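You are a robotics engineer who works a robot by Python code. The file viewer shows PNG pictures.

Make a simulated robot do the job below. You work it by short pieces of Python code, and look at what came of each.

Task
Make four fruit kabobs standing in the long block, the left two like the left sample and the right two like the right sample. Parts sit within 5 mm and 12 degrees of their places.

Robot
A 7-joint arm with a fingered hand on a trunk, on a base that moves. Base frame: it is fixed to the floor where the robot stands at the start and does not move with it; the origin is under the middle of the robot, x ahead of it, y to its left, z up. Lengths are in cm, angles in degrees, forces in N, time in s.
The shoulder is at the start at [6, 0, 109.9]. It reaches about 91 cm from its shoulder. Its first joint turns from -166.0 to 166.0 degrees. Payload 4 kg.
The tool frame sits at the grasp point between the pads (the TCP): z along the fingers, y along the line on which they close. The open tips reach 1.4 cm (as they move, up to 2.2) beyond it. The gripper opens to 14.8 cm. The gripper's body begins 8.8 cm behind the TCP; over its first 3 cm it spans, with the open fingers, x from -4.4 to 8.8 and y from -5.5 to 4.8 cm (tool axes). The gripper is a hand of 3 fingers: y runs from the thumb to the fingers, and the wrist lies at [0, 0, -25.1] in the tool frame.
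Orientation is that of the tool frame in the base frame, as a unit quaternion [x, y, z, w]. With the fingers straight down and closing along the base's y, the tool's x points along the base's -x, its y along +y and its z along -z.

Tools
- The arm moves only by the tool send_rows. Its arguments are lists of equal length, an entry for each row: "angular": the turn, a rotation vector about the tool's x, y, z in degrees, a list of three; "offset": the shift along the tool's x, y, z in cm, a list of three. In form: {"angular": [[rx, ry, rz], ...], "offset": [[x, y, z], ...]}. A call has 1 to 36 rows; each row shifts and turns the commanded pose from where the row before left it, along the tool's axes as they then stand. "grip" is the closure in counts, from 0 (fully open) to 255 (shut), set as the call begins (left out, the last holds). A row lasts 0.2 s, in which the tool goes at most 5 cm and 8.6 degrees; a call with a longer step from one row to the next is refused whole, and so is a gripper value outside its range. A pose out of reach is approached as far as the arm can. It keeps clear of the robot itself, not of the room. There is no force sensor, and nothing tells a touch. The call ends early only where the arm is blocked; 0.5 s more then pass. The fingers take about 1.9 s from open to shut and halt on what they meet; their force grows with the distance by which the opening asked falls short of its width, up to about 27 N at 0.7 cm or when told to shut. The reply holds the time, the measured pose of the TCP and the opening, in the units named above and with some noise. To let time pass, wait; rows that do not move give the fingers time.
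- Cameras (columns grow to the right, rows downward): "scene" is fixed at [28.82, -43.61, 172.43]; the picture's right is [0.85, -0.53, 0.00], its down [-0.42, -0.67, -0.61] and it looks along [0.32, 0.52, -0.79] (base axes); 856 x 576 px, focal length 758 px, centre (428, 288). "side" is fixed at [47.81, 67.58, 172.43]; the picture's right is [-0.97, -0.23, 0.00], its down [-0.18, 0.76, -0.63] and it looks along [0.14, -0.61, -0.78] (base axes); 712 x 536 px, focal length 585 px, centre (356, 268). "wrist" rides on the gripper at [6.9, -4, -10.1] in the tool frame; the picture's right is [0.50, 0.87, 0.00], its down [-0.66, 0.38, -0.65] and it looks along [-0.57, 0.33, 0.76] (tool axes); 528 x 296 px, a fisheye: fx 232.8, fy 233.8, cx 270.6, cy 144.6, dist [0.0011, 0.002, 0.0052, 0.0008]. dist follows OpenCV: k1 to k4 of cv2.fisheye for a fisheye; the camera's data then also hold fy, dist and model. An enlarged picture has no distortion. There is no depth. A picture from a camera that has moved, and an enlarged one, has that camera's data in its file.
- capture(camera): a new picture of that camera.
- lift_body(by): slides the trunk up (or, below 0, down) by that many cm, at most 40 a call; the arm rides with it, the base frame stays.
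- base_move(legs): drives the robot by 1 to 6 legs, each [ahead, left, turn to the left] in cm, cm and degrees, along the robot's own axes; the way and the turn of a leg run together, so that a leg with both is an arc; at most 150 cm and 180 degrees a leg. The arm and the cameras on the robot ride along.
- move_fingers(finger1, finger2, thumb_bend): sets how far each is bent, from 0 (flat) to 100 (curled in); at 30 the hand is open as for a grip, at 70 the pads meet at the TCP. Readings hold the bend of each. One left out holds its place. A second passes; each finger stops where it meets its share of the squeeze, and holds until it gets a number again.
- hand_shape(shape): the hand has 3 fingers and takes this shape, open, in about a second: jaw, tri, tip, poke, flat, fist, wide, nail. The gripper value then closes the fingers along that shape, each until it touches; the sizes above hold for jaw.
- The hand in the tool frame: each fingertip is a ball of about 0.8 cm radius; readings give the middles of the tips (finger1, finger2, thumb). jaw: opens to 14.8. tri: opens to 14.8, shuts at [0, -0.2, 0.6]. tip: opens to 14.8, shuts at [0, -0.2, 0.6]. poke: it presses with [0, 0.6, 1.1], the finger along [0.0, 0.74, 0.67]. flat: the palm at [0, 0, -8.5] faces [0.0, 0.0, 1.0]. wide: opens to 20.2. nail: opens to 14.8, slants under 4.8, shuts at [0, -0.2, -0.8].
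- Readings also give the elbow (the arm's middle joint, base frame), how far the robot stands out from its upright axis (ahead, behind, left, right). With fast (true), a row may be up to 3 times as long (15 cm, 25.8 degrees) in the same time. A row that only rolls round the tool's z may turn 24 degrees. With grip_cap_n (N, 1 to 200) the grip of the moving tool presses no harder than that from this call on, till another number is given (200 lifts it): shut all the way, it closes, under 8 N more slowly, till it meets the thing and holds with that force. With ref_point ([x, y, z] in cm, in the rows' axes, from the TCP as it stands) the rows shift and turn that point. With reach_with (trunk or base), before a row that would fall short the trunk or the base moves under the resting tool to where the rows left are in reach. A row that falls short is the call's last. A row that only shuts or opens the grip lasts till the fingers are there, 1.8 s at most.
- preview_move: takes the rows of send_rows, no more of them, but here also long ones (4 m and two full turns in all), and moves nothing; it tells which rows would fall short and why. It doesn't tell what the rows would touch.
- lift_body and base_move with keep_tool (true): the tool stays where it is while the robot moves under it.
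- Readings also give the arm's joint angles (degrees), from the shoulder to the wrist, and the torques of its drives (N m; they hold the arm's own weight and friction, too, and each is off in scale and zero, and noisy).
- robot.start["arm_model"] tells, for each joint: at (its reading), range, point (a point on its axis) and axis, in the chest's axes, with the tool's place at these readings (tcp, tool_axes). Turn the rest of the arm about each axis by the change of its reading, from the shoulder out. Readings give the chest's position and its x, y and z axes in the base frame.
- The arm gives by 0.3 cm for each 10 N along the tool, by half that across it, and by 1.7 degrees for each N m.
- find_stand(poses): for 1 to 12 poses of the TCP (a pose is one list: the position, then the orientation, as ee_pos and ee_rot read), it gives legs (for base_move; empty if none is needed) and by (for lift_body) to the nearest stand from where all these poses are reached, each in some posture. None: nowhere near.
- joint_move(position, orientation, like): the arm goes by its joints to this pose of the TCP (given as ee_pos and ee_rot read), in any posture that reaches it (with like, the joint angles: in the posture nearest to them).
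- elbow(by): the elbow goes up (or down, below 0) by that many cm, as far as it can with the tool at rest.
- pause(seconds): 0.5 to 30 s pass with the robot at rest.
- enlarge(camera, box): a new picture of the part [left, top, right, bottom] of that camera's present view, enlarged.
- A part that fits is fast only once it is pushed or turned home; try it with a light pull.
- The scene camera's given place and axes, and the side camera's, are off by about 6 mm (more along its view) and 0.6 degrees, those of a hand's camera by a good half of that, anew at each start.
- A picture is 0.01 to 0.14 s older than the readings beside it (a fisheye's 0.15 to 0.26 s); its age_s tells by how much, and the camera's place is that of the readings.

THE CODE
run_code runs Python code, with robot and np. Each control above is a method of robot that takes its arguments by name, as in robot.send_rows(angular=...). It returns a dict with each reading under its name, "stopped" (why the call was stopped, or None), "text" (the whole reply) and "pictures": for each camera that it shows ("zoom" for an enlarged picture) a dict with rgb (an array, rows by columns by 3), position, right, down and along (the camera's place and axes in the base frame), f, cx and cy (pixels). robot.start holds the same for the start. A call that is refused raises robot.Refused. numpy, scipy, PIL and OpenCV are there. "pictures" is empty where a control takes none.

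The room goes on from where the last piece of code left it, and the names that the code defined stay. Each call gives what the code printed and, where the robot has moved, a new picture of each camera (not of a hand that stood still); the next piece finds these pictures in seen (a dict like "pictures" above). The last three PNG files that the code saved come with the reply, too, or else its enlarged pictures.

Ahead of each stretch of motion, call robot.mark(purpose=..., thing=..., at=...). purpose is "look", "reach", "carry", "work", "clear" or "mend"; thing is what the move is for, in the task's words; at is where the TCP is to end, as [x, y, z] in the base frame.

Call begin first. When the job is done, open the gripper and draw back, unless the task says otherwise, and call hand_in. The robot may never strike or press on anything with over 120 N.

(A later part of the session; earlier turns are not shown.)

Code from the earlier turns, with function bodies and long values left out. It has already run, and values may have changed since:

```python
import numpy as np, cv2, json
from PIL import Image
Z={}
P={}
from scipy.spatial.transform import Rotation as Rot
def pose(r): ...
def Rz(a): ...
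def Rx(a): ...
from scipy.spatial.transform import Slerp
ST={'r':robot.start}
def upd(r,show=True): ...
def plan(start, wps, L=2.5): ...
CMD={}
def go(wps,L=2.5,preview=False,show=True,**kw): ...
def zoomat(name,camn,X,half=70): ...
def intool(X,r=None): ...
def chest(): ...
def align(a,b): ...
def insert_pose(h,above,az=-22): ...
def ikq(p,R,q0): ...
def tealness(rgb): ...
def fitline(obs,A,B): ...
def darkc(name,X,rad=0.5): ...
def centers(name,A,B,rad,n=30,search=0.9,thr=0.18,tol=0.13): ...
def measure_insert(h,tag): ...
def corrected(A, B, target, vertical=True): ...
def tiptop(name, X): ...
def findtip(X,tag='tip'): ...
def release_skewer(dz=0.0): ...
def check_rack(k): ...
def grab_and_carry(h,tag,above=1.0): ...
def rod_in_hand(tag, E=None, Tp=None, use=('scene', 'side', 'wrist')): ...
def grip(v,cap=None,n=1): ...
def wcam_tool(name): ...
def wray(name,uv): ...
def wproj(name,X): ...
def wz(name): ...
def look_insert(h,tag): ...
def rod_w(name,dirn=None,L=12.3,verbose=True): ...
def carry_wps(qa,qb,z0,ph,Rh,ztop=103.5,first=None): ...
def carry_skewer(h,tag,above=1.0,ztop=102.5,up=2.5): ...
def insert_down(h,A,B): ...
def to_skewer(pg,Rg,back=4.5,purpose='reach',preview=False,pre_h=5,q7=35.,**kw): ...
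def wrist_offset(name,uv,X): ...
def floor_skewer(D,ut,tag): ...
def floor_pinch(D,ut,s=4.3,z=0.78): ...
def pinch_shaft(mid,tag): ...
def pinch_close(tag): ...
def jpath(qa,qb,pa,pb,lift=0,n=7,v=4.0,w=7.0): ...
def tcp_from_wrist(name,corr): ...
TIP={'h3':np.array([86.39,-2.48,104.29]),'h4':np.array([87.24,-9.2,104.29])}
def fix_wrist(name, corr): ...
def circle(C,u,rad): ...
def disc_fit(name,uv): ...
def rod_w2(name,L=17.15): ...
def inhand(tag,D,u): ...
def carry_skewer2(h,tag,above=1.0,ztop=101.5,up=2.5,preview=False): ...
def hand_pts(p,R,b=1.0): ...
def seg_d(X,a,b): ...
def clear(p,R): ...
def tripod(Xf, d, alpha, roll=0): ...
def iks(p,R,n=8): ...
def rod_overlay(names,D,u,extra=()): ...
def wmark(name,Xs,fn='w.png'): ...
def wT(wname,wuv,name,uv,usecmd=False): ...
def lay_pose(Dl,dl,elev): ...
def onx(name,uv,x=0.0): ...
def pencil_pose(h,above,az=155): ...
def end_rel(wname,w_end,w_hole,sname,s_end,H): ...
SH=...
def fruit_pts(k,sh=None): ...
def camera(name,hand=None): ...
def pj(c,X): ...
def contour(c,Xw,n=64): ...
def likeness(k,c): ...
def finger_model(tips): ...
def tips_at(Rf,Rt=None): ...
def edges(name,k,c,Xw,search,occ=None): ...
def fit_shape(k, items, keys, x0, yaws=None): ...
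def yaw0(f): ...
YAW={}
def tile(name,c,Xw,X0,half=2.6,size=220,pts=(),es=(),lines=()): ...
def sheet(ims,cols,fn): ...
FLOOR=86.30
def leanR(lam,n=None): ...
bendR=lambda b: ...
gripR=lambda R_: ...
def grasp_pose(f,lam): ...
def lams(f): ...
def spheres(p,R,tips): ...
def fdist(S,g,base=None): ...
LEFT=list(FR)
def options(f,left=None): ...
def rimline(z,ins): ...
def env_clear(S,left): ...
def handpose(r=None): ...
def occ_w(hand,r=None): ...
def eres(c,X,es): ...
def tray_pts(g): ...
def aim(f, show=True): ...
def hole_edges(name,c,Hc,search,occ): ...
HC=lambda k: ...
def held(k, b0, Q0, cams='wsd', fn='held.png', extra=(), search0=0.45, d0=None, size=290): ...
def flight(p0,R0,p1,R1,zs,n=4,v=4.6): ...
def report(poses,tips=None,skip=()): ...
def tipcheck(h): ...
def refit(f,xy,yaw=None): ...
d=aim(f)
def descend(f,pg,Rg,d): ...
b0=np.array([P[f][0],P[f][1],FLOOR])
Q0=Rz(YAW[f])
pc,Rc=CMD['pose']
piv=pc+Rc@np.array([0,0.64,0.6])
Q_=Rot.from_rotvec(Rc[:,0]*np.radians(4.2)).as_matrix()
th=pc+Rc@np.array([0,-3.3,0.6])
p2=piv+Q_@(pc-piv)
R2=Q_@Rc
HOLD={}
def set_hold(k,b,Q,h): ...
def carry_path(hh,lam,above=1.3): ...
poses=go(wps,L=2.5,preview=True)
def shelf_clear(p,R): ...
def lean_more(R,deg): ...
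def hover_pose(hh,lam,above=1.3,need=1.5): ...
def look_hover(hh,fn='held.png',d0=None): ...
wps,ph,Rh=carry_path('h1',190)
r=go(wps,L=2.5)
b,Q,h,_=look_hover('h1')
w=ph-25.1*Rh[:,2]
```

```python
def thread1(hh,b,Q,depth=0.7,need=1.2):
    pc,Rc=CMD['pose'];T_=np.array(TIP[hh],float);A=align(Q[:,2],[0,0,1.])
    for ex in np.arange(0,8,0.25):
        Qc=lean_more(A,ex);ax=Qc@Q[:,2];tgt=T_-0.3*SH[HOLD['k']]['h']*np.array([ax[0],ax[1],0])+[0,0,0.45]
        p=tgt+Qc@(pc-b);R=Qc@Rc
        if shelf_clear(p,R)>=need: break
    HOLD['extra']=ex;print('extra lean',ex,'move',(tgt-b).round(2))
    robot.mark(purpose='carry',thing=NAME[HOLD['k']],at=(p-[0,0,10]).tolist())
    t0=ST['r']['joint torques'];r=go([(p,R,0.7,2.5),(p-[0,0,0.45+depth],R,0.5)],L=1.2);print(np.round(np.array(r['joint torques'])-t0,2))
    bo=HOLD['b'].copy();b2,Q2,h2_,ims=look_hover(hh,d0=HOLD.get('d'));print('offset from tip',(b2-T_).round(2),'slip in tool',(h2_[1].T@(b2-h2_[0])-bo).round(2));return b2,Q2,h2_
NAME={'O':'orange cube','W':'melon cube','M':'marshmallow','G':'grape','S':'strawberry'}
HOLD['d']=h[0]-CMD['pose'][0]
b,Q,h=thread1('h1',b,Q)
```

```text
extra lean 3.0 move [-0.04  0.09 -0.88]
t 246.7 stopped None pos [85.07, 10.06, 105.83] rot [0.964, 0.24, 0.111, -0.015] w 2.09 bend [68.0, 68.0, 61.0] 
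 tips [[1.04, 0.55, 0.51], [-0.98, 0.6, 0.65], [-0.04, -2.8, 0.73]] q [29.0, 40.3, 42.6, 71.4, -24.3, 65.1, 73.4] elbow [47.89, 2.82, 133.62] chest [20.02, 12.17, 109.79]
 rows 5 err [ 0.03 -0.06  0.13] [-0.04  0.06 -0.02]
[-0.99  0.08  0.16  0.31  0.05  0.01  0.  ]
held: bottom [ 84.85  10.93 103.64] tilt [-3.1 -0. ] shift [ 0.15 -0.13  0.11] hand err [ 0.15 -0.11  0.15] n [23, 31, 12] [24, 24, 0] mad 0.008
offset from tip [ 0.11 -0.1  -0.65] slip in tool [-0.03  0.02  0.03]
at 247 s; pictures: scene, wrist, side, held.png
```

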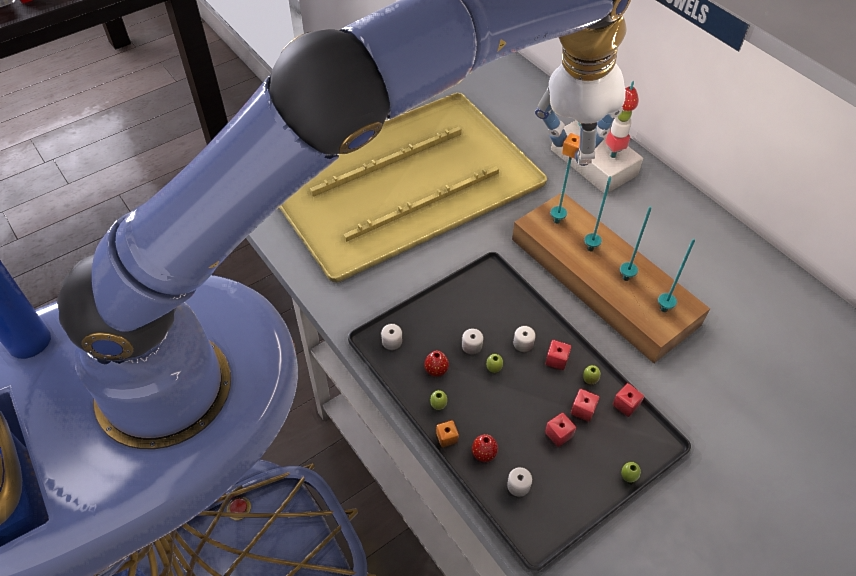

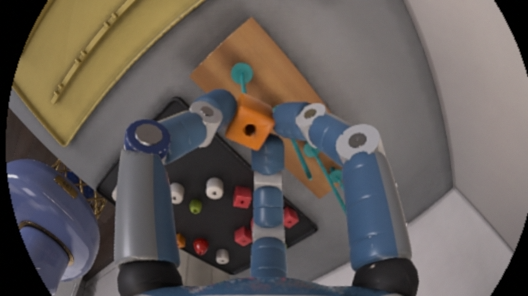

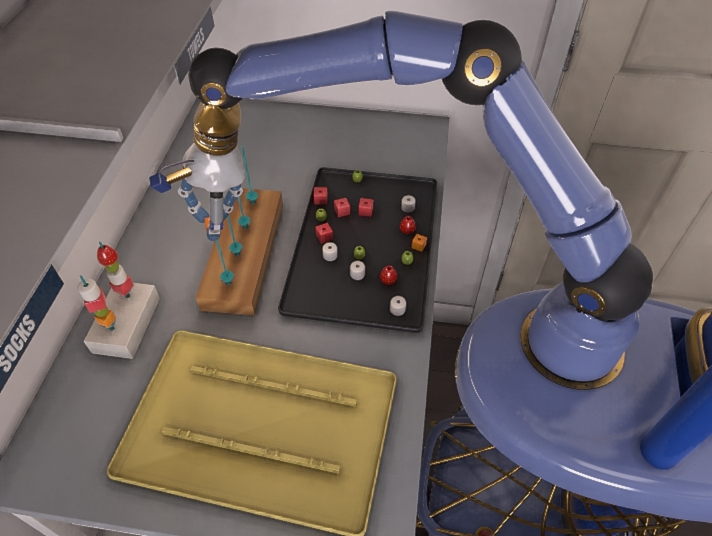

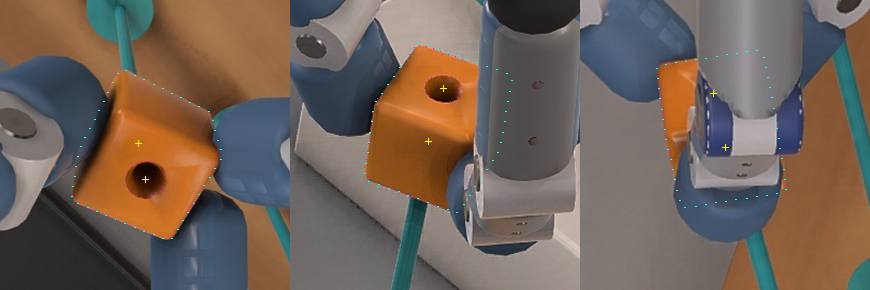

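```python
STACK={h_:92.15 for h_ in TIP}
def thread2(hh,b,Q,h):
    pc,Rc=CMD['pose'];k=HOLD['k'];T_=np.array(TIP[hh],float);bT=h[1].T@(b-h[0])
    zb=max(104.29-(7.6+bT[2])/abs(Rc[2,2]),STACK[hh]+0.3)
    c=b+Q[:,2]*SH[k]['h']/2;dd=np.r_[(T_-c)[:2]*0.8,0];p=pc+dd+[0,0,zb-b[2]]
    print('release with bottom at',round(zb,2),'slide',round(zb-STACK[hh],2))
    robot.mark(purpose='carry',thing=NAME[k],at=p.tolist())
    t0=ST['r']['joint torques'];r=go([(pc+dd+[0,0,-1.6],Rc,0.9),(p,Rc,1.7)],L=1.6);print(np.round(np.array(r['joint torques'])-t0,2));return r
def look_stack(hh,fn='stack.png',z=97.5):
    X=np.array([TIP[hh][0],TIP[hh][1],z]);zoomat('s_S','scene',X,90);zoomat('d_S','side',X,75);wz('w_S')
    ims=[tile(n,camera(n),None,X,half=6.5,size=300,pts=[np.array(TIP[hh],float)]) for n in('s_S','d_S')]+[Image.fromarray(Z['w_S']['rgb']).resize((300,300))]
    sheet(ims,3,fn)
r=thread2('h1',b,Q,h);look_stack('h1','s0.png')
pc,Rc=CMD['pose'];robot.mark(purpose='clear',thing='orange cube',at=(pc+[-6,0,3]).tolist())
r=upd(robot.move_fingers(thumb_bend=55));look_stack('h1')
```

```text
release with bottom at 94.28 slide 2.13
t 248.7 stopped None pos [85.05, 10.15, 96.44] rot [0.964, 0.241, 0.112, -0.014] w 2.09 bend [68.0, 68.0, 61.0] 
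 tips [[1.04, 0.55, 0.51], [-0.98, 0.6, 0.65], [-0.04, -2.8, 0.73]] q [28.7, 45.4, 39.9, 80.3, -28.6, 52.2, 76.6] elbow [49.7, 1.52, 131.65] chest [19.81, 12.17, 109.92]
 rows 8 err [ 0.05 -0.05  0.1 ] [-0.13 -0.08  0.07]
[ 0.4  -0.81  0.31 -0.11  0.15  0.05 -0.03]
t 249.8 stopped None pos [85.06, 10.14, 96.47] rot [0.964, 0.24, 0.112, -0.014] w 2.71 bend [70.0, 68.0, 55.0] 
 tips [[0.91, 0.32, 0.37], [-0.98, 0.6, 0.65], [0.05, -3.82, 0.73]] q [28.7, 45.4, 39.9, 80.3, -28.5, 52.2, 76.6] elbow [49.7, 1.52, 131.65] chest [19.81, 12.18, 109.92]
at 250 s; pictures: scene, wrist, side, s0.png, stack.png
```

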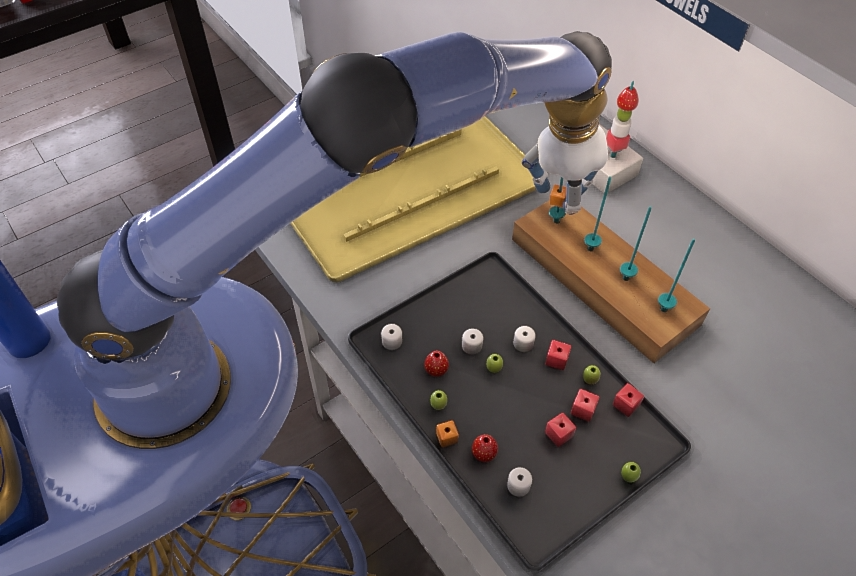

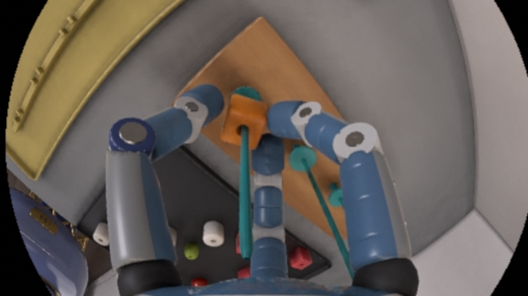

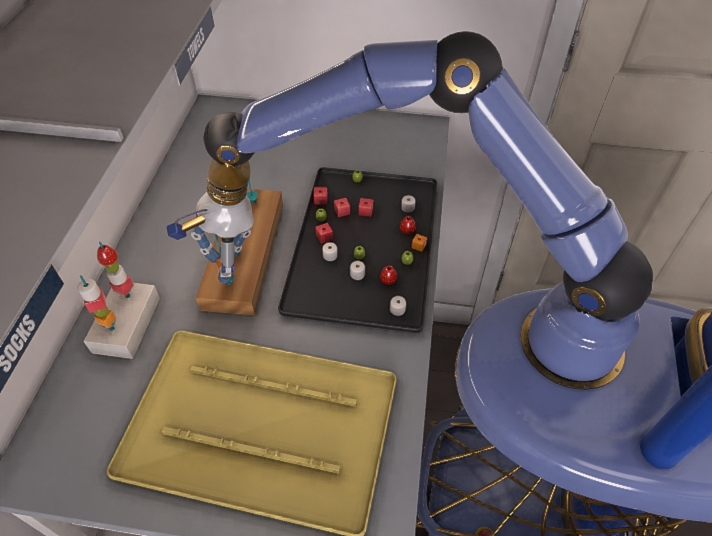

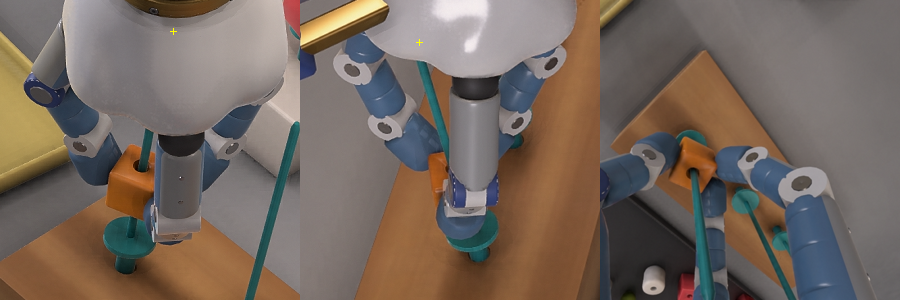

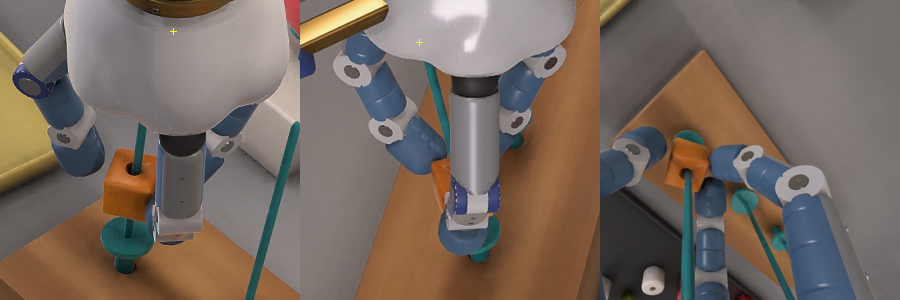

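```python
pc,Rc=CMD['pose'];ny=Rc[:,1].copy();ny[2]=0;ny/=np.linalg.norm(ny)
r=go([(pc+ny*0.65,Rc,0.5)],L=1.0);look_stack('h1')
```

```text
t 250.7 stopped None pos [85.32, 9.35, 96.39] rot [0.964, 0.239, 0.111, -0.015] w 2.55 bend [70.0, 68.0, 55.0] 
 tips [[0.91, 0.32, 0.37], [-0.98, 0.6, 0.65], [0.04, -3.63, 0.57]] q [29.0, 45.9, 39.8, 79.4, -28.4, 52.6, 75.8] elbow [49.87, 1.45, 130.99] chest [19.81, 12.18, 109.92]
 rows 2 err [ 0.02 -0.27  0.05] [-0.03  0.06 -0.13]
at 251 s; pictures: scene, wrist, side, stack.png
```

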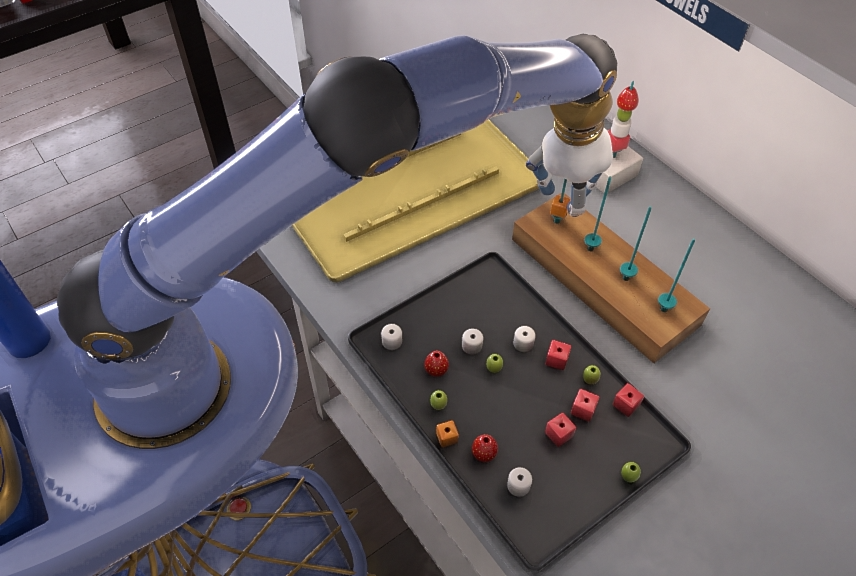

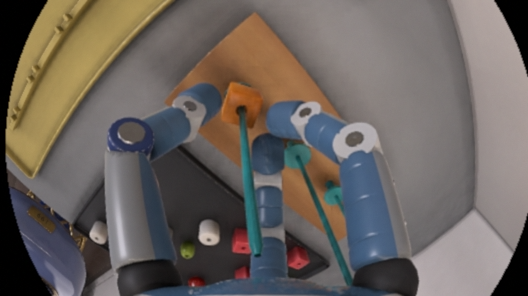

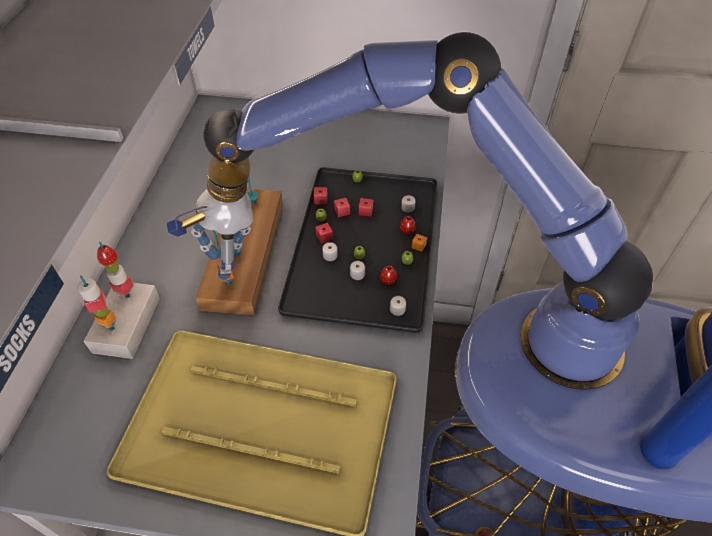

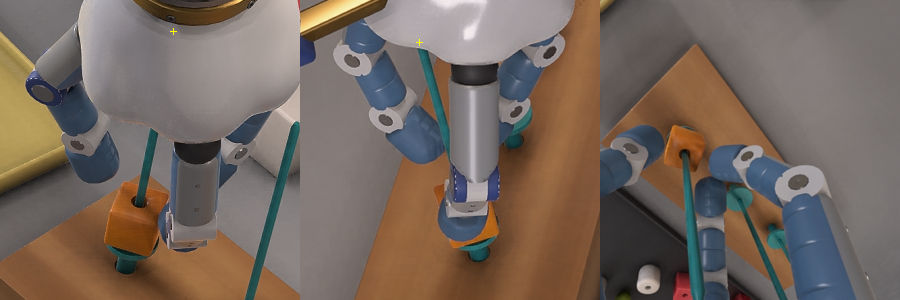

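```python
STACK['h1']+=2.15
def nvec(th,phi): return np.array([np.sin(np.radians(th))*np.cos(np.radians(phi)),np.sin(np.radians(th))*np.sin(np.radians(phi)),-np.cos(np.radians(th))])
GP={'O':dict(f=68.5,hc=1.42,n=nvec(16,0)),'W':dict(f=67.5,hc=1.55,n=nvec(16,0)),'M':dict(R=2.6,hc=1.5,n=nvec(14.5,10)),'G':dict(R=2.28,hc=1.42,n=nvec(14.5,10)),'S':dict(R=2.72,hc=1.36,n=nvec(14.5,30))}
def grasp_pose(f,lam,dh=0.):
    k=f[0];g=GP[k];R=leanR(lam,g['n']);base=np.array([P[f][0],P[f][1],FLOOR])
    if k in'OW':
        a=SH[k]['a'];Rf=bendR(g['f']);yf=Rf/2+0.08;N=np.cross([0,0,1.],R[:,0]);N/=np.linalg.norm(N);N*=np.sign(N@R[:,1])
        Ff=base+N*(a/2+0.74+0.1)+[0,0,g['hc']+dh];p=Ff-R@np.array([0,yf,0.6]);Rt=a+1.58-yf+0.5
        return p,R,tips_at(Rf,Rt),Rt
    return base+[0,0,g['hc']+dh]-R@np.array([0,0,0.6]),R,tips_at(g['R']),g['R']
def lams(f):
    if f[0] in'OW': return sorted([(YAW[f]+90*i)%360 for i in range(4)])
    return list(range(100,345,5))
order=['O2','W4','W2','M2','M3','G1','G2','W1','G3','W3','G4','M1','M4','S1','S2'];left=list(LEFT)
for f in order:
    o=options(f,left);left.remove(f);p,R,tips,Rt=grasp_pose(f,lams(f)[1])
    print(f,((np.array(tips)@R.T+p)[:,2]-FLOOR).round(2),o if f[0] in'OW' else [(x[0],x[1]) for x in o if x[0]%15==0 and 105<=x[0]<=270])
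```

```text
O2 [1.68 1.16 1.42] [(77, -0.35, 'rim'), (167, -0.3, 'rim'), (257, -0.73, 'S2'), (347, 0.38, 'rim')]
W4 [1.85 1.25 1.55] [(3, 0.29, 'W2'), (93, -0.47, 'W2'), (183, 1.98, 'M4'), (273, -0.17, 'W2')]
W2 [1.85 1.25 1.55] [(32, 0.58, 'W1'), (122, 0.02, 'G3'), (212, 0.31, 'W3'), (302, -0.55, 'W3')]
M2 [2.11 1.   1.39] [(105, 0.23), (120, 0.08), (135, -0.08), (150, -0.47), (165, 0.11), (180, 1.03), (195, 1.08), (210, 0.29), (225, -0.46), (240, -0.94), (255, -0.58), (270, 0.22)]
M3 [2.11 1.   1.39] [(105, 0.76), (120, 0.34), (135, 0.09), (150, -0.03), (165, 0.08), (180, 0.64), (195, 1.32), (210, 1.06), (225, 0.08), (240, -0.7), (255, -1.1), (270, -1.1)]
G1 [1.96 0.98 1.32] [(105, 0.94), (120, 0.81), (135, 1.61), (150, 2.38), (165, 2.71), (180, 3.12), (195, 2.27), (210, 1.66), (225, 1.67), (240, 2.21), (255, 2.92), (270, 2.53)]
G2 [1.96 0.98 1.32] [(105, 0.81), (120, 0.25), (135, 0.05), (150, 0.3), (165, 0.4), (180, 0.64), (195, 1.01), (210, 1.34), (225, 0.97), (240, 0.71), (255, 0.58), (270, 0.58)]
W1 [1.85 1.25 1.55] [(38, 0.71, 'G3'), (128, 1.71, 'rim'), (218, 0.56, 'G3'), (308, 1.12, 'rim')]
G3 [1.96 0.98 1.32] [(105, 0.27), (120, 0.5), (135, 0.84), (150, 1.02), (165, 1.02), (180, 0.81), (195, 0.7), (210, 0.68), (225, -0.2), (240, -0.61), (255, -0.61), (270, -0.42)]
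W3 [1.85 1.25 1.55] [(13, 0.34, 'rim'), (103, 0.02, 'rim'), (193, 0.43, 'rim'), (283, -0.36, 'rim')]
G4 [1.96 0.98 1.32] [(105, 0.38), (120, 0.39), (135, 0.37), (150, 0.35), (165, 0.05), (180, -0.38), (195, -0.61), (210, -0.59), (225, -0.52), (240, -0.5), (255, -0.57), (270, -0.63)]
M1 [2.11 1.   1.39] [(105, 1.11), (120, 0.74), (135, 0.55), (150, 0.51), (165, 0.64), (180, 0.75), (195, 0.88), (210, 1.17), (225, 1.27), (240, 0.98), (255, 0.48), (270, 0.66)]
M4 [2.11 1.   1.39] [(105, 1.63), (120, 1.25), (135, 1.03), (150, 0.79), (165, 0.22), (180, 0.31), (195, 0.82), (210, 1.43), (225, 1.79), (240, 1.49), (255, 1.35), (270, 1.36)]
S1 [2.04 1.02 1.02] [(105, 2.63), (120, 2.38), (135, 2.34), (150, 2.5), (165, 2.88), (180, 3.47), (195, 3.2), (210, 2.69), (225, 2.41), (240, 2.33), (255, 2.45), (270, 2.79)]
S2 [2.04 1.02 1.02] [(105, 0.75), (120, 0.6), (135, 0.61), (150, 0.79), (165, 1.11), (180, 1.61), (195, 1.38), (210, 0.96), (225, 0.69), (240, 0.59), (255, 0.64), (270, 0.87)]
at 251 s; pictures: none, as the robot has not moved
```

```python
GP['O']['f']=69.7
for dh in(0.15,0.25):
  for sx in(0,0.12,0.2):
    p,R,tips,Rt=grasp_pose('O2',lams('O2')[1],dh);hx=R[:,0].copy();hx[2]=0;p=p+hx*sx
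    print(dh,sx,env_clear(spheres(p,R,tips),[g for g in LEFT if g!='O2']),((np.array(tips)@R.T+p)[:,2]-FLOOR).round(2))
def leave_path(pre,Rg,up=2.0,back=6.0,first=()):
    pc,Rc=CMD['pose'];p0=first[-1][0] if first else pc;bx=-Rc[:,0].copy();bx[2]=0;bx/=np.linalg.norm(bx)
    p1=p0+bx*back+[0,0,up];sl=Slerp([0,1],Rot.from_matrix([Rc,Rg]));p3=pre+[0,0,1.8];p2=p1+(p3-p1)*0.55;p2[2]=max(p2[2],95.5)
    return list(first)+[(p1,Rc,2.6),(p2,sl(0.6).as_matrix(),4.6,7.8),(p3,Rg,4.6,7.8),(pre,Rg,2)]
f='O2';pg,Rg,tips,Rt=grasp_pose(f,lams(f)[1],0.22);hx=Rg[:,0].copy();hx[2]=0;pg=pg+hx*0.15;pre=pg+[0,0,3.0]
wps=leave_path(pre,Rg,up=1.5);poses=go(wps,L=2.2,preview=True);report(poses,ST['r']['fingertips'])
for p,R in poses: print(p.round(1),(p-25.1*R[:,2]).round(1))
```

```text
0.15 0 (-0.04, 'rim') [1.77 1.37 1.57]
0.15 0.12 (0.03, 'rim') [1.77 1.37 1.57]
0.15 0.2 (0.08, 'rim') [1.77 1.37 1.57]
0.25 0 (0.05, 'rim') [1.87 1.47 1.67]
0.25 0.12 (0.11, 'rim') [1.87 1.47 1.67]
0.25 0.2 (0.15, 'rim') [1.87 1.47 1.67]
13 rows: every row is in reach
fingertips at the last pose, as now bent (base frame): [[54.0, -10.5, 91.4], [52.2, -10.4, 90.7], [54.1, -6.4, 91.0]]
{'h3': 6.8, 'h4': 13.1, 'h2': 1.2, 'h1': 0.8, 'shelf': 5.7, 'fruit': 1.5}
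[84.8  9.4 96.5] [ 79.6   7.3 120.9]
[83.4  8.6 96.9] [ 78.2   6.5 121.3]
[81.3  7.4 97.4] [ 76.    5.4 121.8]
[78.4  5.8 97.5] [ 73.    3.9 121.9]
[74.9  3.7 97. ] [ 69.2   2.2 121.4]
[71.2  1.4 96.5] [ 65.2   0.4 120.8]
[67.5 -0.9 95.9] [ 61.2  -1.3 120.2]
[63.8 -3.2 95.2] [ 57.3  -3.1 119.5]
[60.1 -5.5 94.6] [ 53.5  -4.9 118.8]
[56.5 -7.7 93.9] [ 49.8  -6.6 118.1]
[54.  -9.3 92.9] [ 47.3  -7.9 117. ]
[53.1 -9.8 92. ] [ 46.3  -8.3 116.1]
[53.  -9.8 91.5] [ 46.3  -8.3 115.6]
at 251 s; pictures: scene, wrist, side
```

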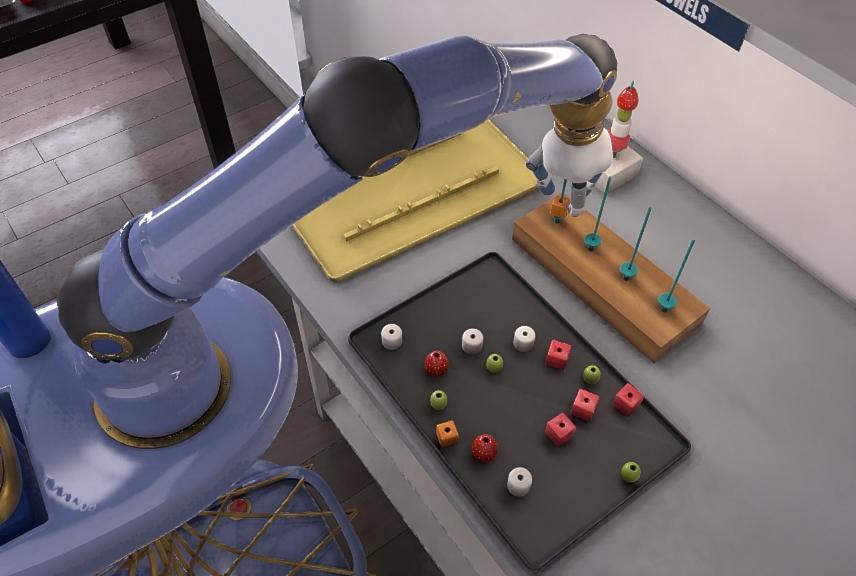

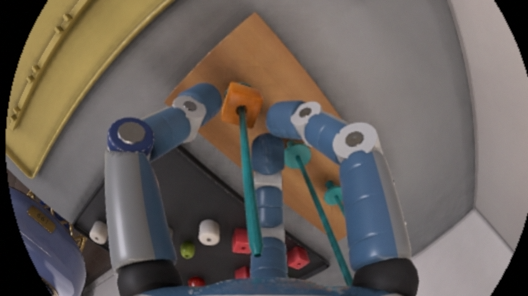

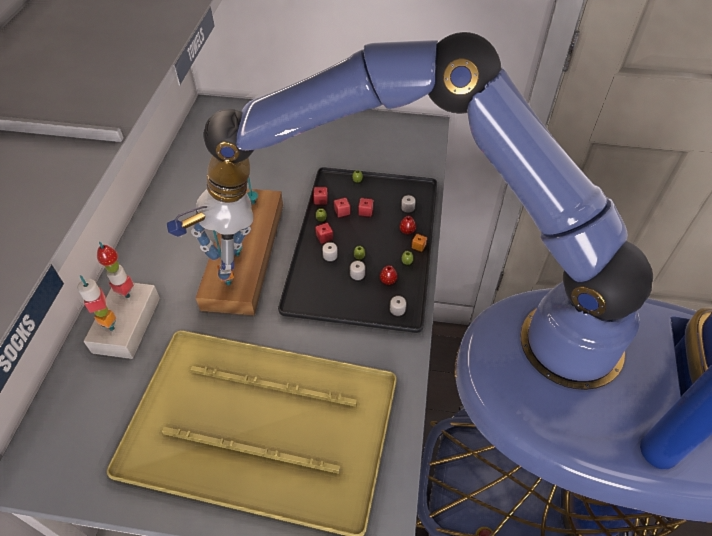

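```python
def leave_path(pre,Rg,up=2.0,back=6.0,first=(),az=198):
    pc,Rc=CMD['pose'];p0=first[-1][0] if first else pc;bx=np.array([np.cos(np.radians(az)),np.sin(np.radians(az)),0])
    p1=p0+bx*back+[0,0,up];sl=Slerp([0,1],Rot.from_matrix([Rc,Rg]));p3=pre+[0,0,2.5];p2=p1+(p3-p1)*0.55;p2[2]=max(p2[2],96)
    return list(first)+[(p1,Rc,2.6),(p2,sl(0.6).as_matrix(),4.6,7.8),(p3,Rg,4.6,7.8),(pre,Rg,1.8)]
wps=leave_path(pre,Rg,up=1.5);poses=plan(CMD['pose'],wps,2.2);report(poses,ST['r']['fingertips'])
robot.mark(purpose='reach',thing='orange cube',at=pg.tolist())
r=go(wps,L=2.2)
tb=round(70-(Rt-0.8)/0.185,1);print(tb)
r=upd(robot.move_fingers(finger1=GP['O']['f'],finger2=GP['O']['f'],thumb_bend=tb))
d=aim(f);look_stack('h1')
```

```text
{'h3': 7.0, 'h4': 13.6, 'h2': 1.3, 'h1': 0.7, 'shelf': 5.7, 'fruit': 1.5}
t 253.7 stopped None pos [53.15, -9.91, 91.56] rot [0.984, -0.109, 0.138, 0.015] w 2.42 bend [70.0, 68.0, 55.0] 
 tips [[0.91, 0.32, 0.37], [-0.98, 0.6, 0.65], [0.09, -3.61, 0.59]] q [81.8, 14.3, 39.5, 139.7, -2.6, 15.5, 60.7] elbow [29.47, 1.31, 141.68] chest [19.8, 12.17, 109.87]
 rows 13 err [ 0.11 -0.06  0.04] [0.04 0.03 0.18]
54.1
t 254.6 stopped None pos [53.15, -9.93, 91.59] rot [0.984, -0.109, 0.138, 0.016] w 2.78 bend [70.0, 69.0, 54.0] 
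 tips [[0.78, 0.51, 0.61], [-0.82, 0.5, 0.65], [-0.05, -3.82, 0.62]] q [81.7, 14.2, 39.4, 139.7, -2.6, 15.5, 60.9] elbow [29.64, 1.74, 141.98] chest [19.8, 12.17, 109.87]
hand error [ 0.14 -0.01 -0.04] reading [ 0.11 -0.08  0.07] [('O2', 64), ('M4', 50), ('S2', 60), ('G2', 64)] mad 0.008
at 255 s; pictures: scene, wrist, side, aim.png, stack.png
```

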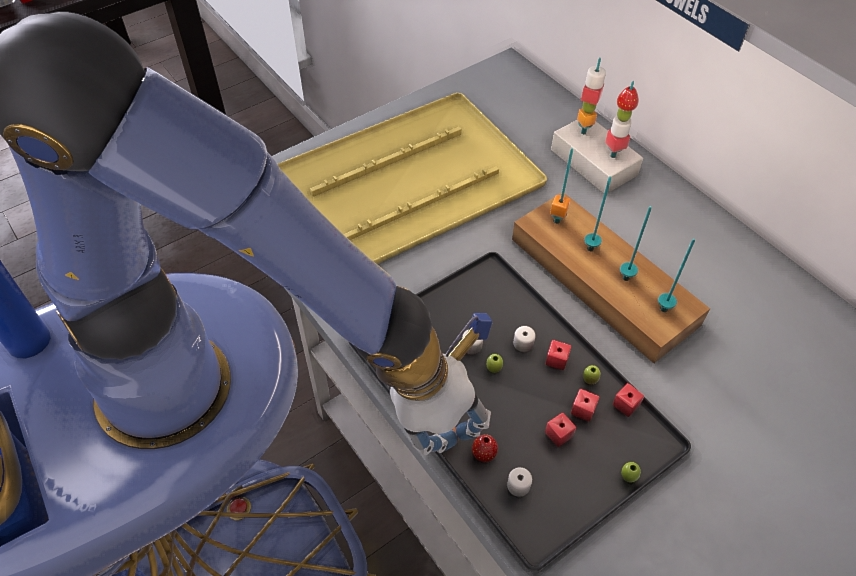

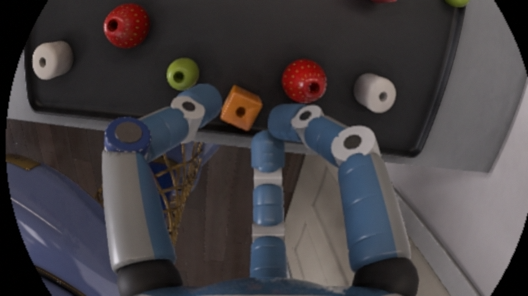

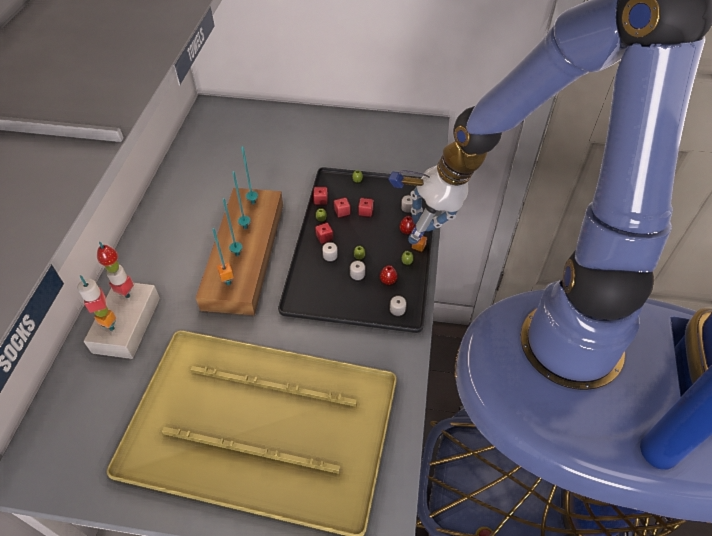

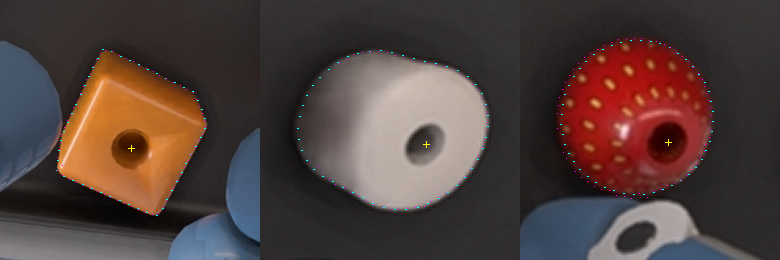

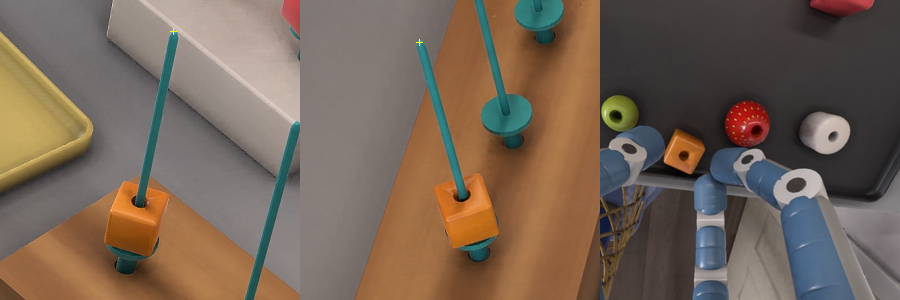

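```python
def take_cube(f,pg,Rg,d):
    k=f[0];r=descend(f,pg,Rg,d);b0=np.array([P[f][0],P[f][1],FLOOR]);Q0=Rz(YAW[f])
    r=upd(robot.move_fingers(thumb_bend=64.5 if k=='O' else 62.5));r=upd(robot.pause(seconds=0.9));print(r['joint torques'])
    b,Q,h,_=held(k,b0+Rg[:,1]*0.2,Q0,d0=d);set_hold(k,b,Q,h);return b,Q,h
b,Q,h=take_cube(f,pg,Rg,d)
```

```text
t 256.1 stopped None pos [52.94, -9.98, 88.59] rot [0.984, -0.109, 0.137, 0.016] w 2.83 bend [69.0, 70.0, 54.0] 
 tips [[0.81, 0.48, 0.59], [-0.82, 0.5, 0.65], [-0.05, -3.82, 0.62]] q [74.2, 19.0, 31.3, 140.9, -7.4, 9.3, 64.3] elbow [31.5, -0.96, 140.77] chest [19.79, 12.18, 109.87]
 rows 5 err [ 0.04 -0.14  0.03] [-0.06  0.15  0.16]
[0.11, -8.11, 0.31, -3.55, 0.03, -0.16, -0.08]
t 257.3 stopped None pos [52.95, -9.96, 88.61] rot [0.984, -0.109, 0.137, 0.016] w 2.16 bend [69.0, 69.0, 60.0] 
 tips [[0.81, 0.48, 0.59], [-0.82, 0.5, 0.65], [0.0, -3.0, 0.78]] q [74.2, 18.9, 31.3, 140.9, -7.4, 9.4, 64.3] elbow [31.44, -0.43, 140.79] chest [19.8, 12.18, 109.87]
t 258.2 stopped None pos [52.96, -9.99, 88.62] rot [0.984, -0.109, 0.137, 0.016] w 2.08 bend [69.0, 69.0, 61.0] 
 tips [[0.81, 0.48, 0.59], [-0.82, 0.5, 0.65], [0.0, -3.0, 0.78]] q [74.2, 18.9, 31.3, 140.8, -7.4, 9.4, 64.3] elbow [31.44, -0.43, 140.79] chest [19.8, 12.17, 109.87]
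[0.54, -7.93, 0.11, -2.58, 0.01, 0.06, -0.01]
held: bottom [53.31 -8.79 86.22] tilt [-1.2  1.1] shift [-0.05 -0.1  -0.08] hand err [ 0.07 -0.04 -0.02] n [35, 0, 10] [24, 0, 0] mad 0.01
in tool: bottom [-0.56 -1.13  2.25] axis [ 0.251 -0.014 -0.968] lean 14.6
at 258 s; pictures: scene, wrist, side, held.png
```

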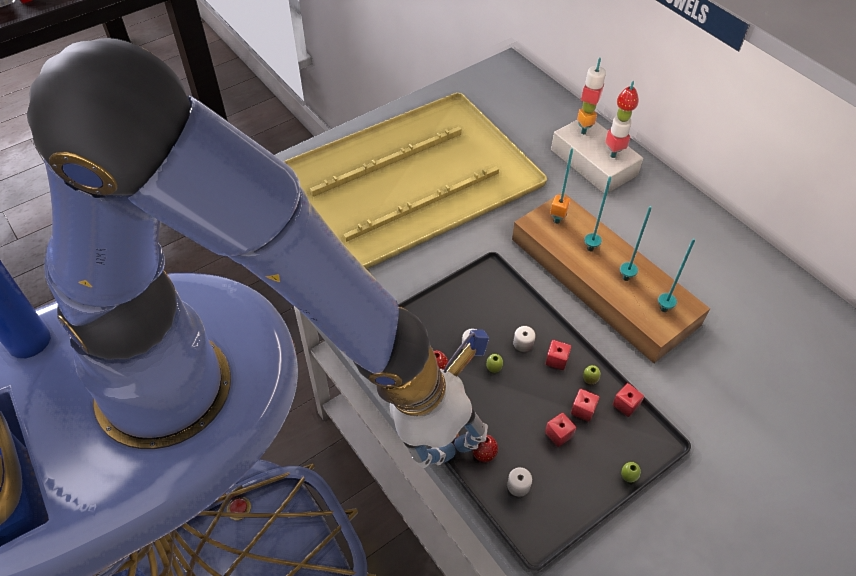

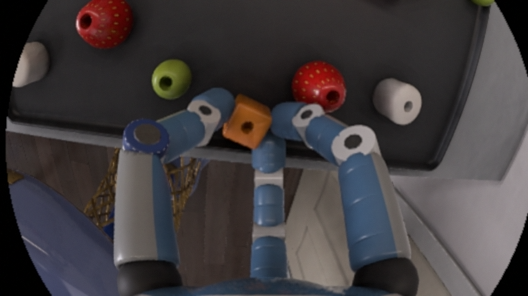

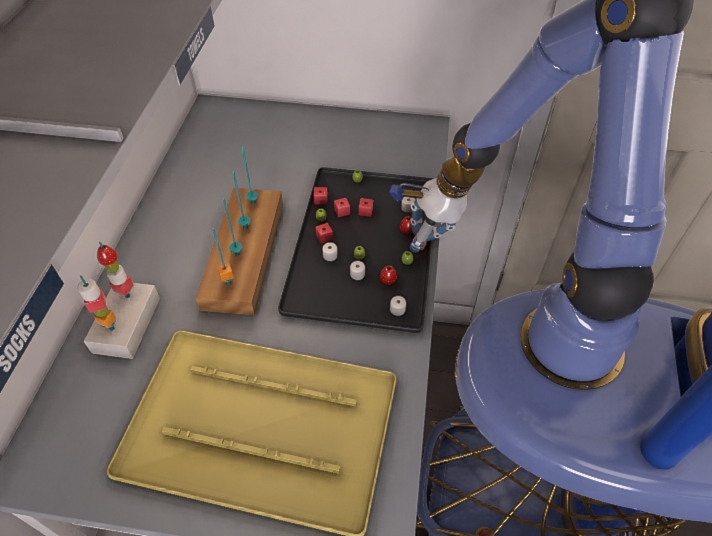

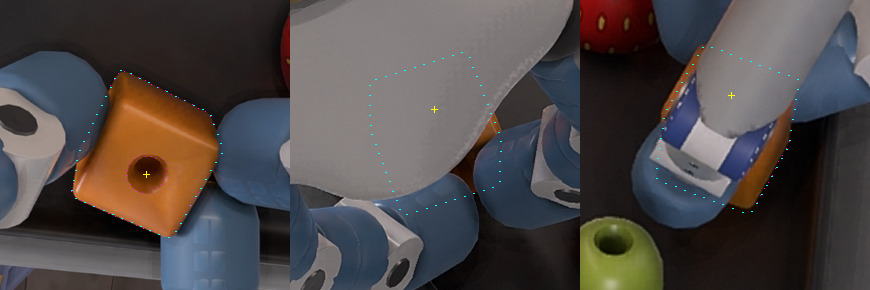

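```python
def lift_check(up=1.6):
    pc,Rc=CMD['pose'];k=HOLD['k'];robot.mark(purpose='carry',thing=NAME[k],at=(pc+[0,0,up]).tolist())
    r=go([(pc+[0,0,up],Rc,1.0)],L=1.3);pc,Rc=handpose();bo=HOLD['b'].copy();ao=HOLD['Q'][:,2].copy()
    b,Q,h,ims=held(k,pc+Rc@HOLD['b'],Rc@HOLD['Q'],cams='wsd',fn='lift.png',d0=pose(r)[0]-pc,size=200);set_hold(k,b,Q,h)
    sl=np.linalg.norm(HOLD['b']-bo);an=np.degrees(np.arccos(min(1,ao@HOLD['Q'][:,2])));print('slip',round(sl,2),round(an,1))
    return sl<0.45 and an<7
def carry_path(hh,lam,above=1.3,up=1.8):
    ph,Rh=hover_pose(hh,lam,above);pc,Rc=CMD['pose'];sl=Slerp([0,1],Rot.from_matrix([Rc,Rh]))
    p1=pc+[0,0,up];u=ph-p1;u[2]=0;u/=np.linalg.norm(u);p3=ph-u*4.5+[0,0,0.5]
    p3[0]=min(p3[0],ph[0]-3.5);p2=p1+(p3-p1)*0.45;p2[2]=p1[2]+(p3[2]-p1[2])*0.7
    return [(p1,Rc,1.8),(p2,sl(0.55).as_matrix(),4.6,7.5),(p3,Rh,4.6,7.5),(ph,Rh,2.6)],ph,Rh
def carry(hh,lam=192):
    wps,ph,Rh=carry_path(hh,lam);poses=plan(CMD['pose'],wps,2.5);report(poses[1:],ST['r']['fingertips'])
    assert min(shelf_clear(*x) for x in poses)>1.2
    robot.mark(purpose='carry',thing=NAME[HOLD['k']],at=ph.tolist());r=go(wps,L=2.5)
    b,Q,h,_=look_hover(hh);print('offset from tip',(b-TIP[hh]).round(2));set_hold(HOLD['k'],b,Q,h);HOLD['d']=h[0]-CMD['pose'][0];return b,Q,h
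LEFT.remove(f)
if lift_check(): b,Q,h=carry('h2')
```

```text
t 259.3 stopped None pos [53.04, -9.99, 90.18] rot [0.984, -0.109, 0.137, 0.016] w 2.12 bend [69.0, 68.0, 61.0] 
 tips [[0.72, 0.62, 0.65], [-0.93, 0.55, 0.66], [-0.01, -2.85, 0.83]] q [80.9, 16.7, 38.4, 140.5, -8.9, 12.7, 66.2] elbow [30.29, 0.05, 141.12] chest [19.84, 12.1, 109.93]
 rows 3 err [ 0.14 -0.15  0.02] [-0.06  0.15  0.16]
held: bottom [53.34 -8.85 87.64] tilt [-3.3 -0.9] shift [ 0.07 -0.14 -0.2 ] hand err [ 0.14 -0.11 -0.01] n [31, 0, 15] [24, 0, 0] mad 0.012
in tool: bottom [-0.64 -1.14  2.42] axis [ 0.224  0.028 -0.974] lean 13.0
slip 0.19 2.9
{'h3': 4.8, 'h4': 10.7, 'h2': 2.4, 'h1': 4.7, 'shelf': 1.6, 'fruit': 2.1}
t 262.1 stopped None pos [86.03, 3.43, 108.07] rot [0.979, 0.166, 0.12, -0.005] w 2.11 bend [69.0, 68.0, 61.0] 
 tips [[0.72, 0.62, 0.65], [-0.93, 0.55, 0.66], [-0.01, -2.85, 0.83]] q [33.5, 41.9, 43.7, 64.8, -26.1, 69.6, 76.0] elbow [47.62, 0.81, 133.28] chest [19.98, 12.18, 110.04]
 rows 13 err [ 0.06  0.14 -0.06] [ 0.04 -0.01  0.14]
held: bottom [ 85.62   4.43 105.75] tilt [2.7 1.8] shift [0.1  0.19 0.16] hand err [0.14 0.23 0.2 ] n [26, 28, 15] [24, 11, 0] mad 0.014
offset from tip [0.04 0.15 1.46]
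in tool: bottom [-0.77 -1.1   2.43] axis [ 0.289  0.016 -0.957] lean 16.8
at 262 s; pictures: scene, wrist, side, lift.png, held.png
```

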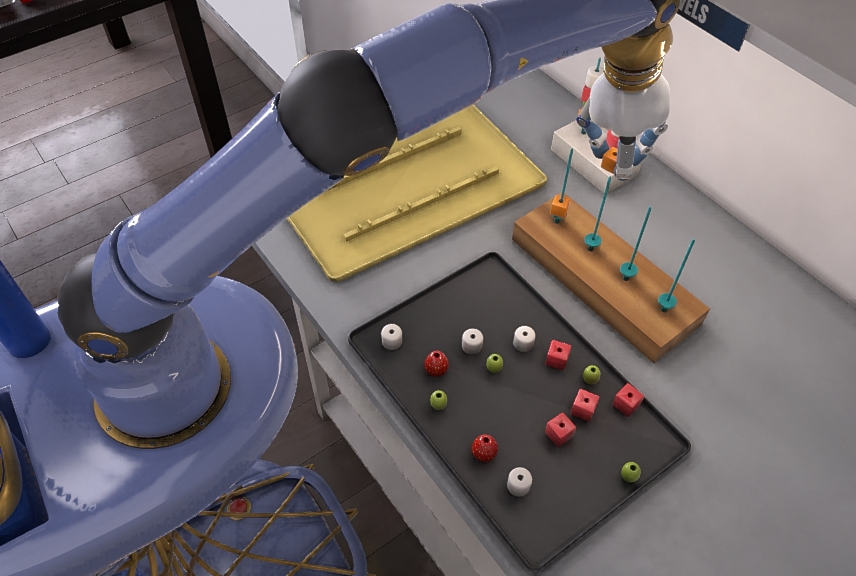

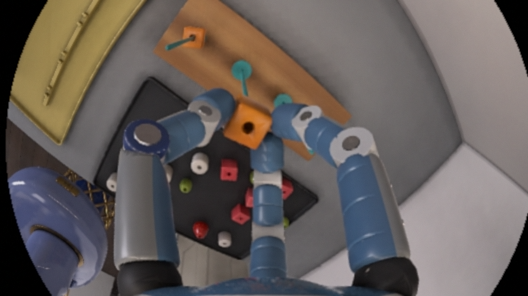

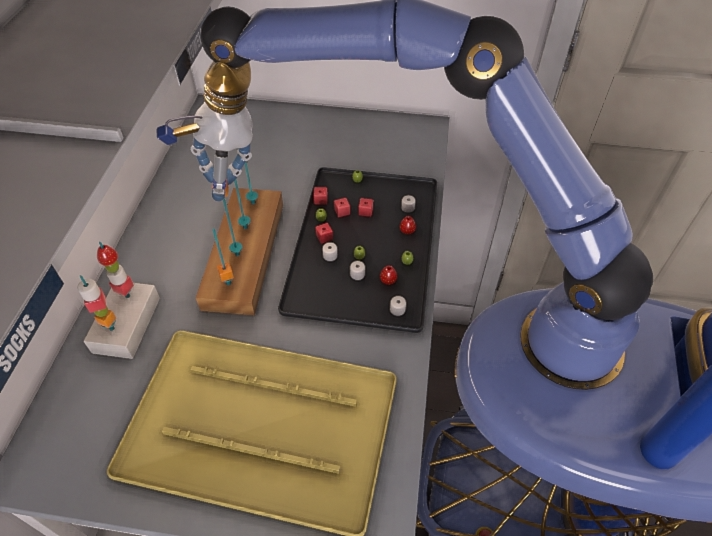

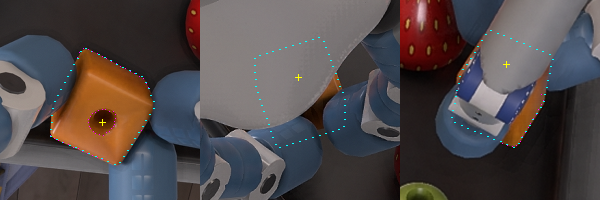

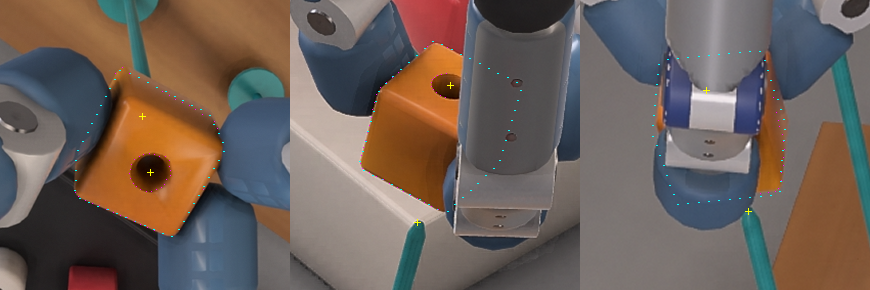

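```python
b,Q,h=thread1('h2',b,Q)
print(b,h)
```

```text
extra lean 0.0 move [-0.04 -0.15 -1.01]
t 263.6 stopped None pos [85.86, 3.03, 106.02] rot [0.975, 0.163, 0.148, -0.014] w 2.11 bend [69.0, 68.0, 61.0] 
 tips [[0.72, 0.62, 0.65], [-0.93, 0.55, 0.66], [-0.01, -2.85, 0.83]] q [38.1, 41.2, 46.0, 72.1, -26.1, 61.4, 76.3] elbow [46.53, -0.76, 133.34] chest [19.91, 12.13, 109.94]
 rows 5 err [ 0.03 -0.04  0.08] [-0.16 -0.33 -0.02]
[-0.61  1.3   0.21 -0.04  0.05 -0.16 -0.09]
held: bottom [ 85.75   4.22 103.52] tilt [0.2 0.2] shift [0.3  0.17 0.15] hand err [0.35 0.23 0.33] n [28, 26, 1] [24, 9, 0] mad 0.011
offset from tip [ 0.17 -0.06 -0.77] slip in tool [-0.13  0.03  0.15]
[ 85.74669547   4.22133368 103.52465546] (array([ 86.17487703,   3.29483106, 106.27747205]), array([[ 0.90377611,  0.32247116,  0.28142688],
       [ 0.3137058 , -0.94639436,  0.07698299],
       [ 0.29116561,  0.01870986, -0.95648969]]))
at 264 s; pictures: scene, wrist, side, held.png
```

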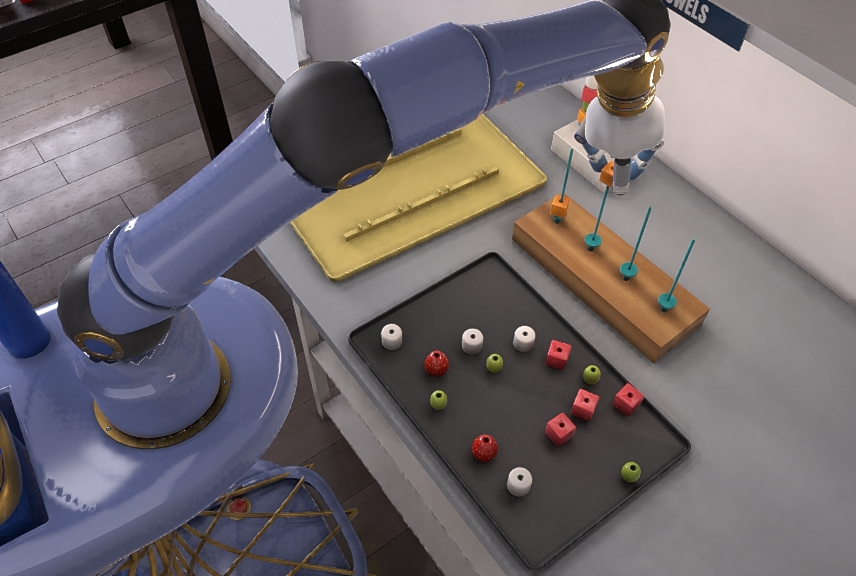

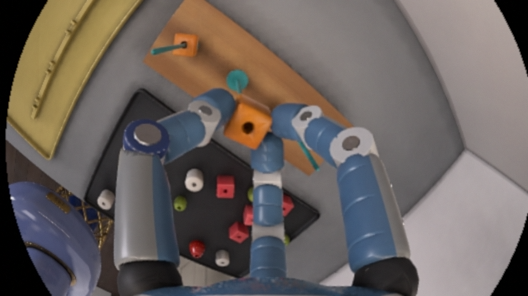

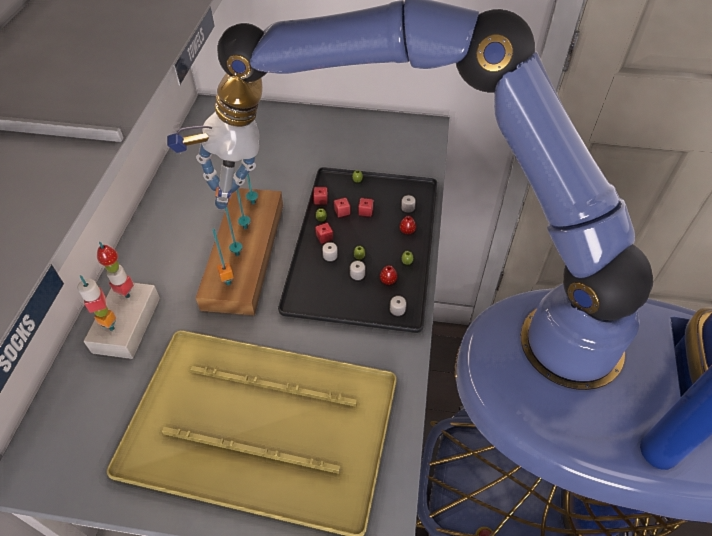

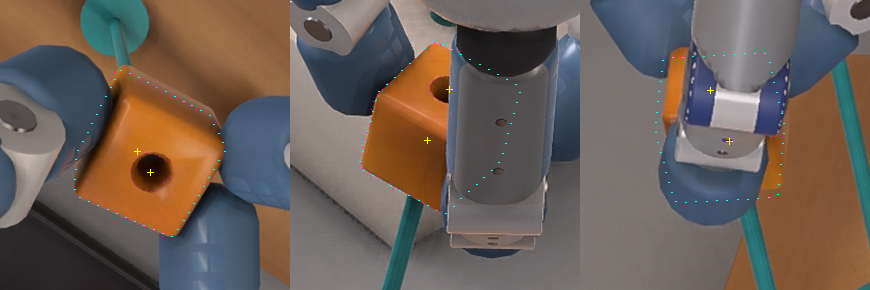

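```python
r=thread2('h2',b,Q,h)
look_stack('h2')
for o in options('W4'): print(o)
```

```text
release with bottom at 93.65 slide 1.5
t 265.7 stopped None pos [85.6, 2.99, 96.0] rot [0.975, 0.164, 0.147, -0.014] w 2.11 bend [69.0, 68.0, 61.0] 
 tips [[0.72, 0.62, 0.65], [-0.93, 0.55, 0.66], [-0.01, -2.85, 0.83]] q [37.6, 46.4, 42.1, 81.5, -30.5, 47.7, 79.5] elbow [48.34, -2.06, 131.32] chest [19.91, 12.12, 109.93]
 rows 8 err [-0.09 -0.12 -0.07] [-0.19 -0.22  0.09]
[ 0.19 -1.22  0.58  0.4   0.08  0.1   0.01]
(3, 0.29, 'W2')
(93, -0.47, 'W2')
(183, 1.98, 'M4')
(273, -0.17, 'W2')
at 266 s; pictures: scene, wrist, side, stack.png
```

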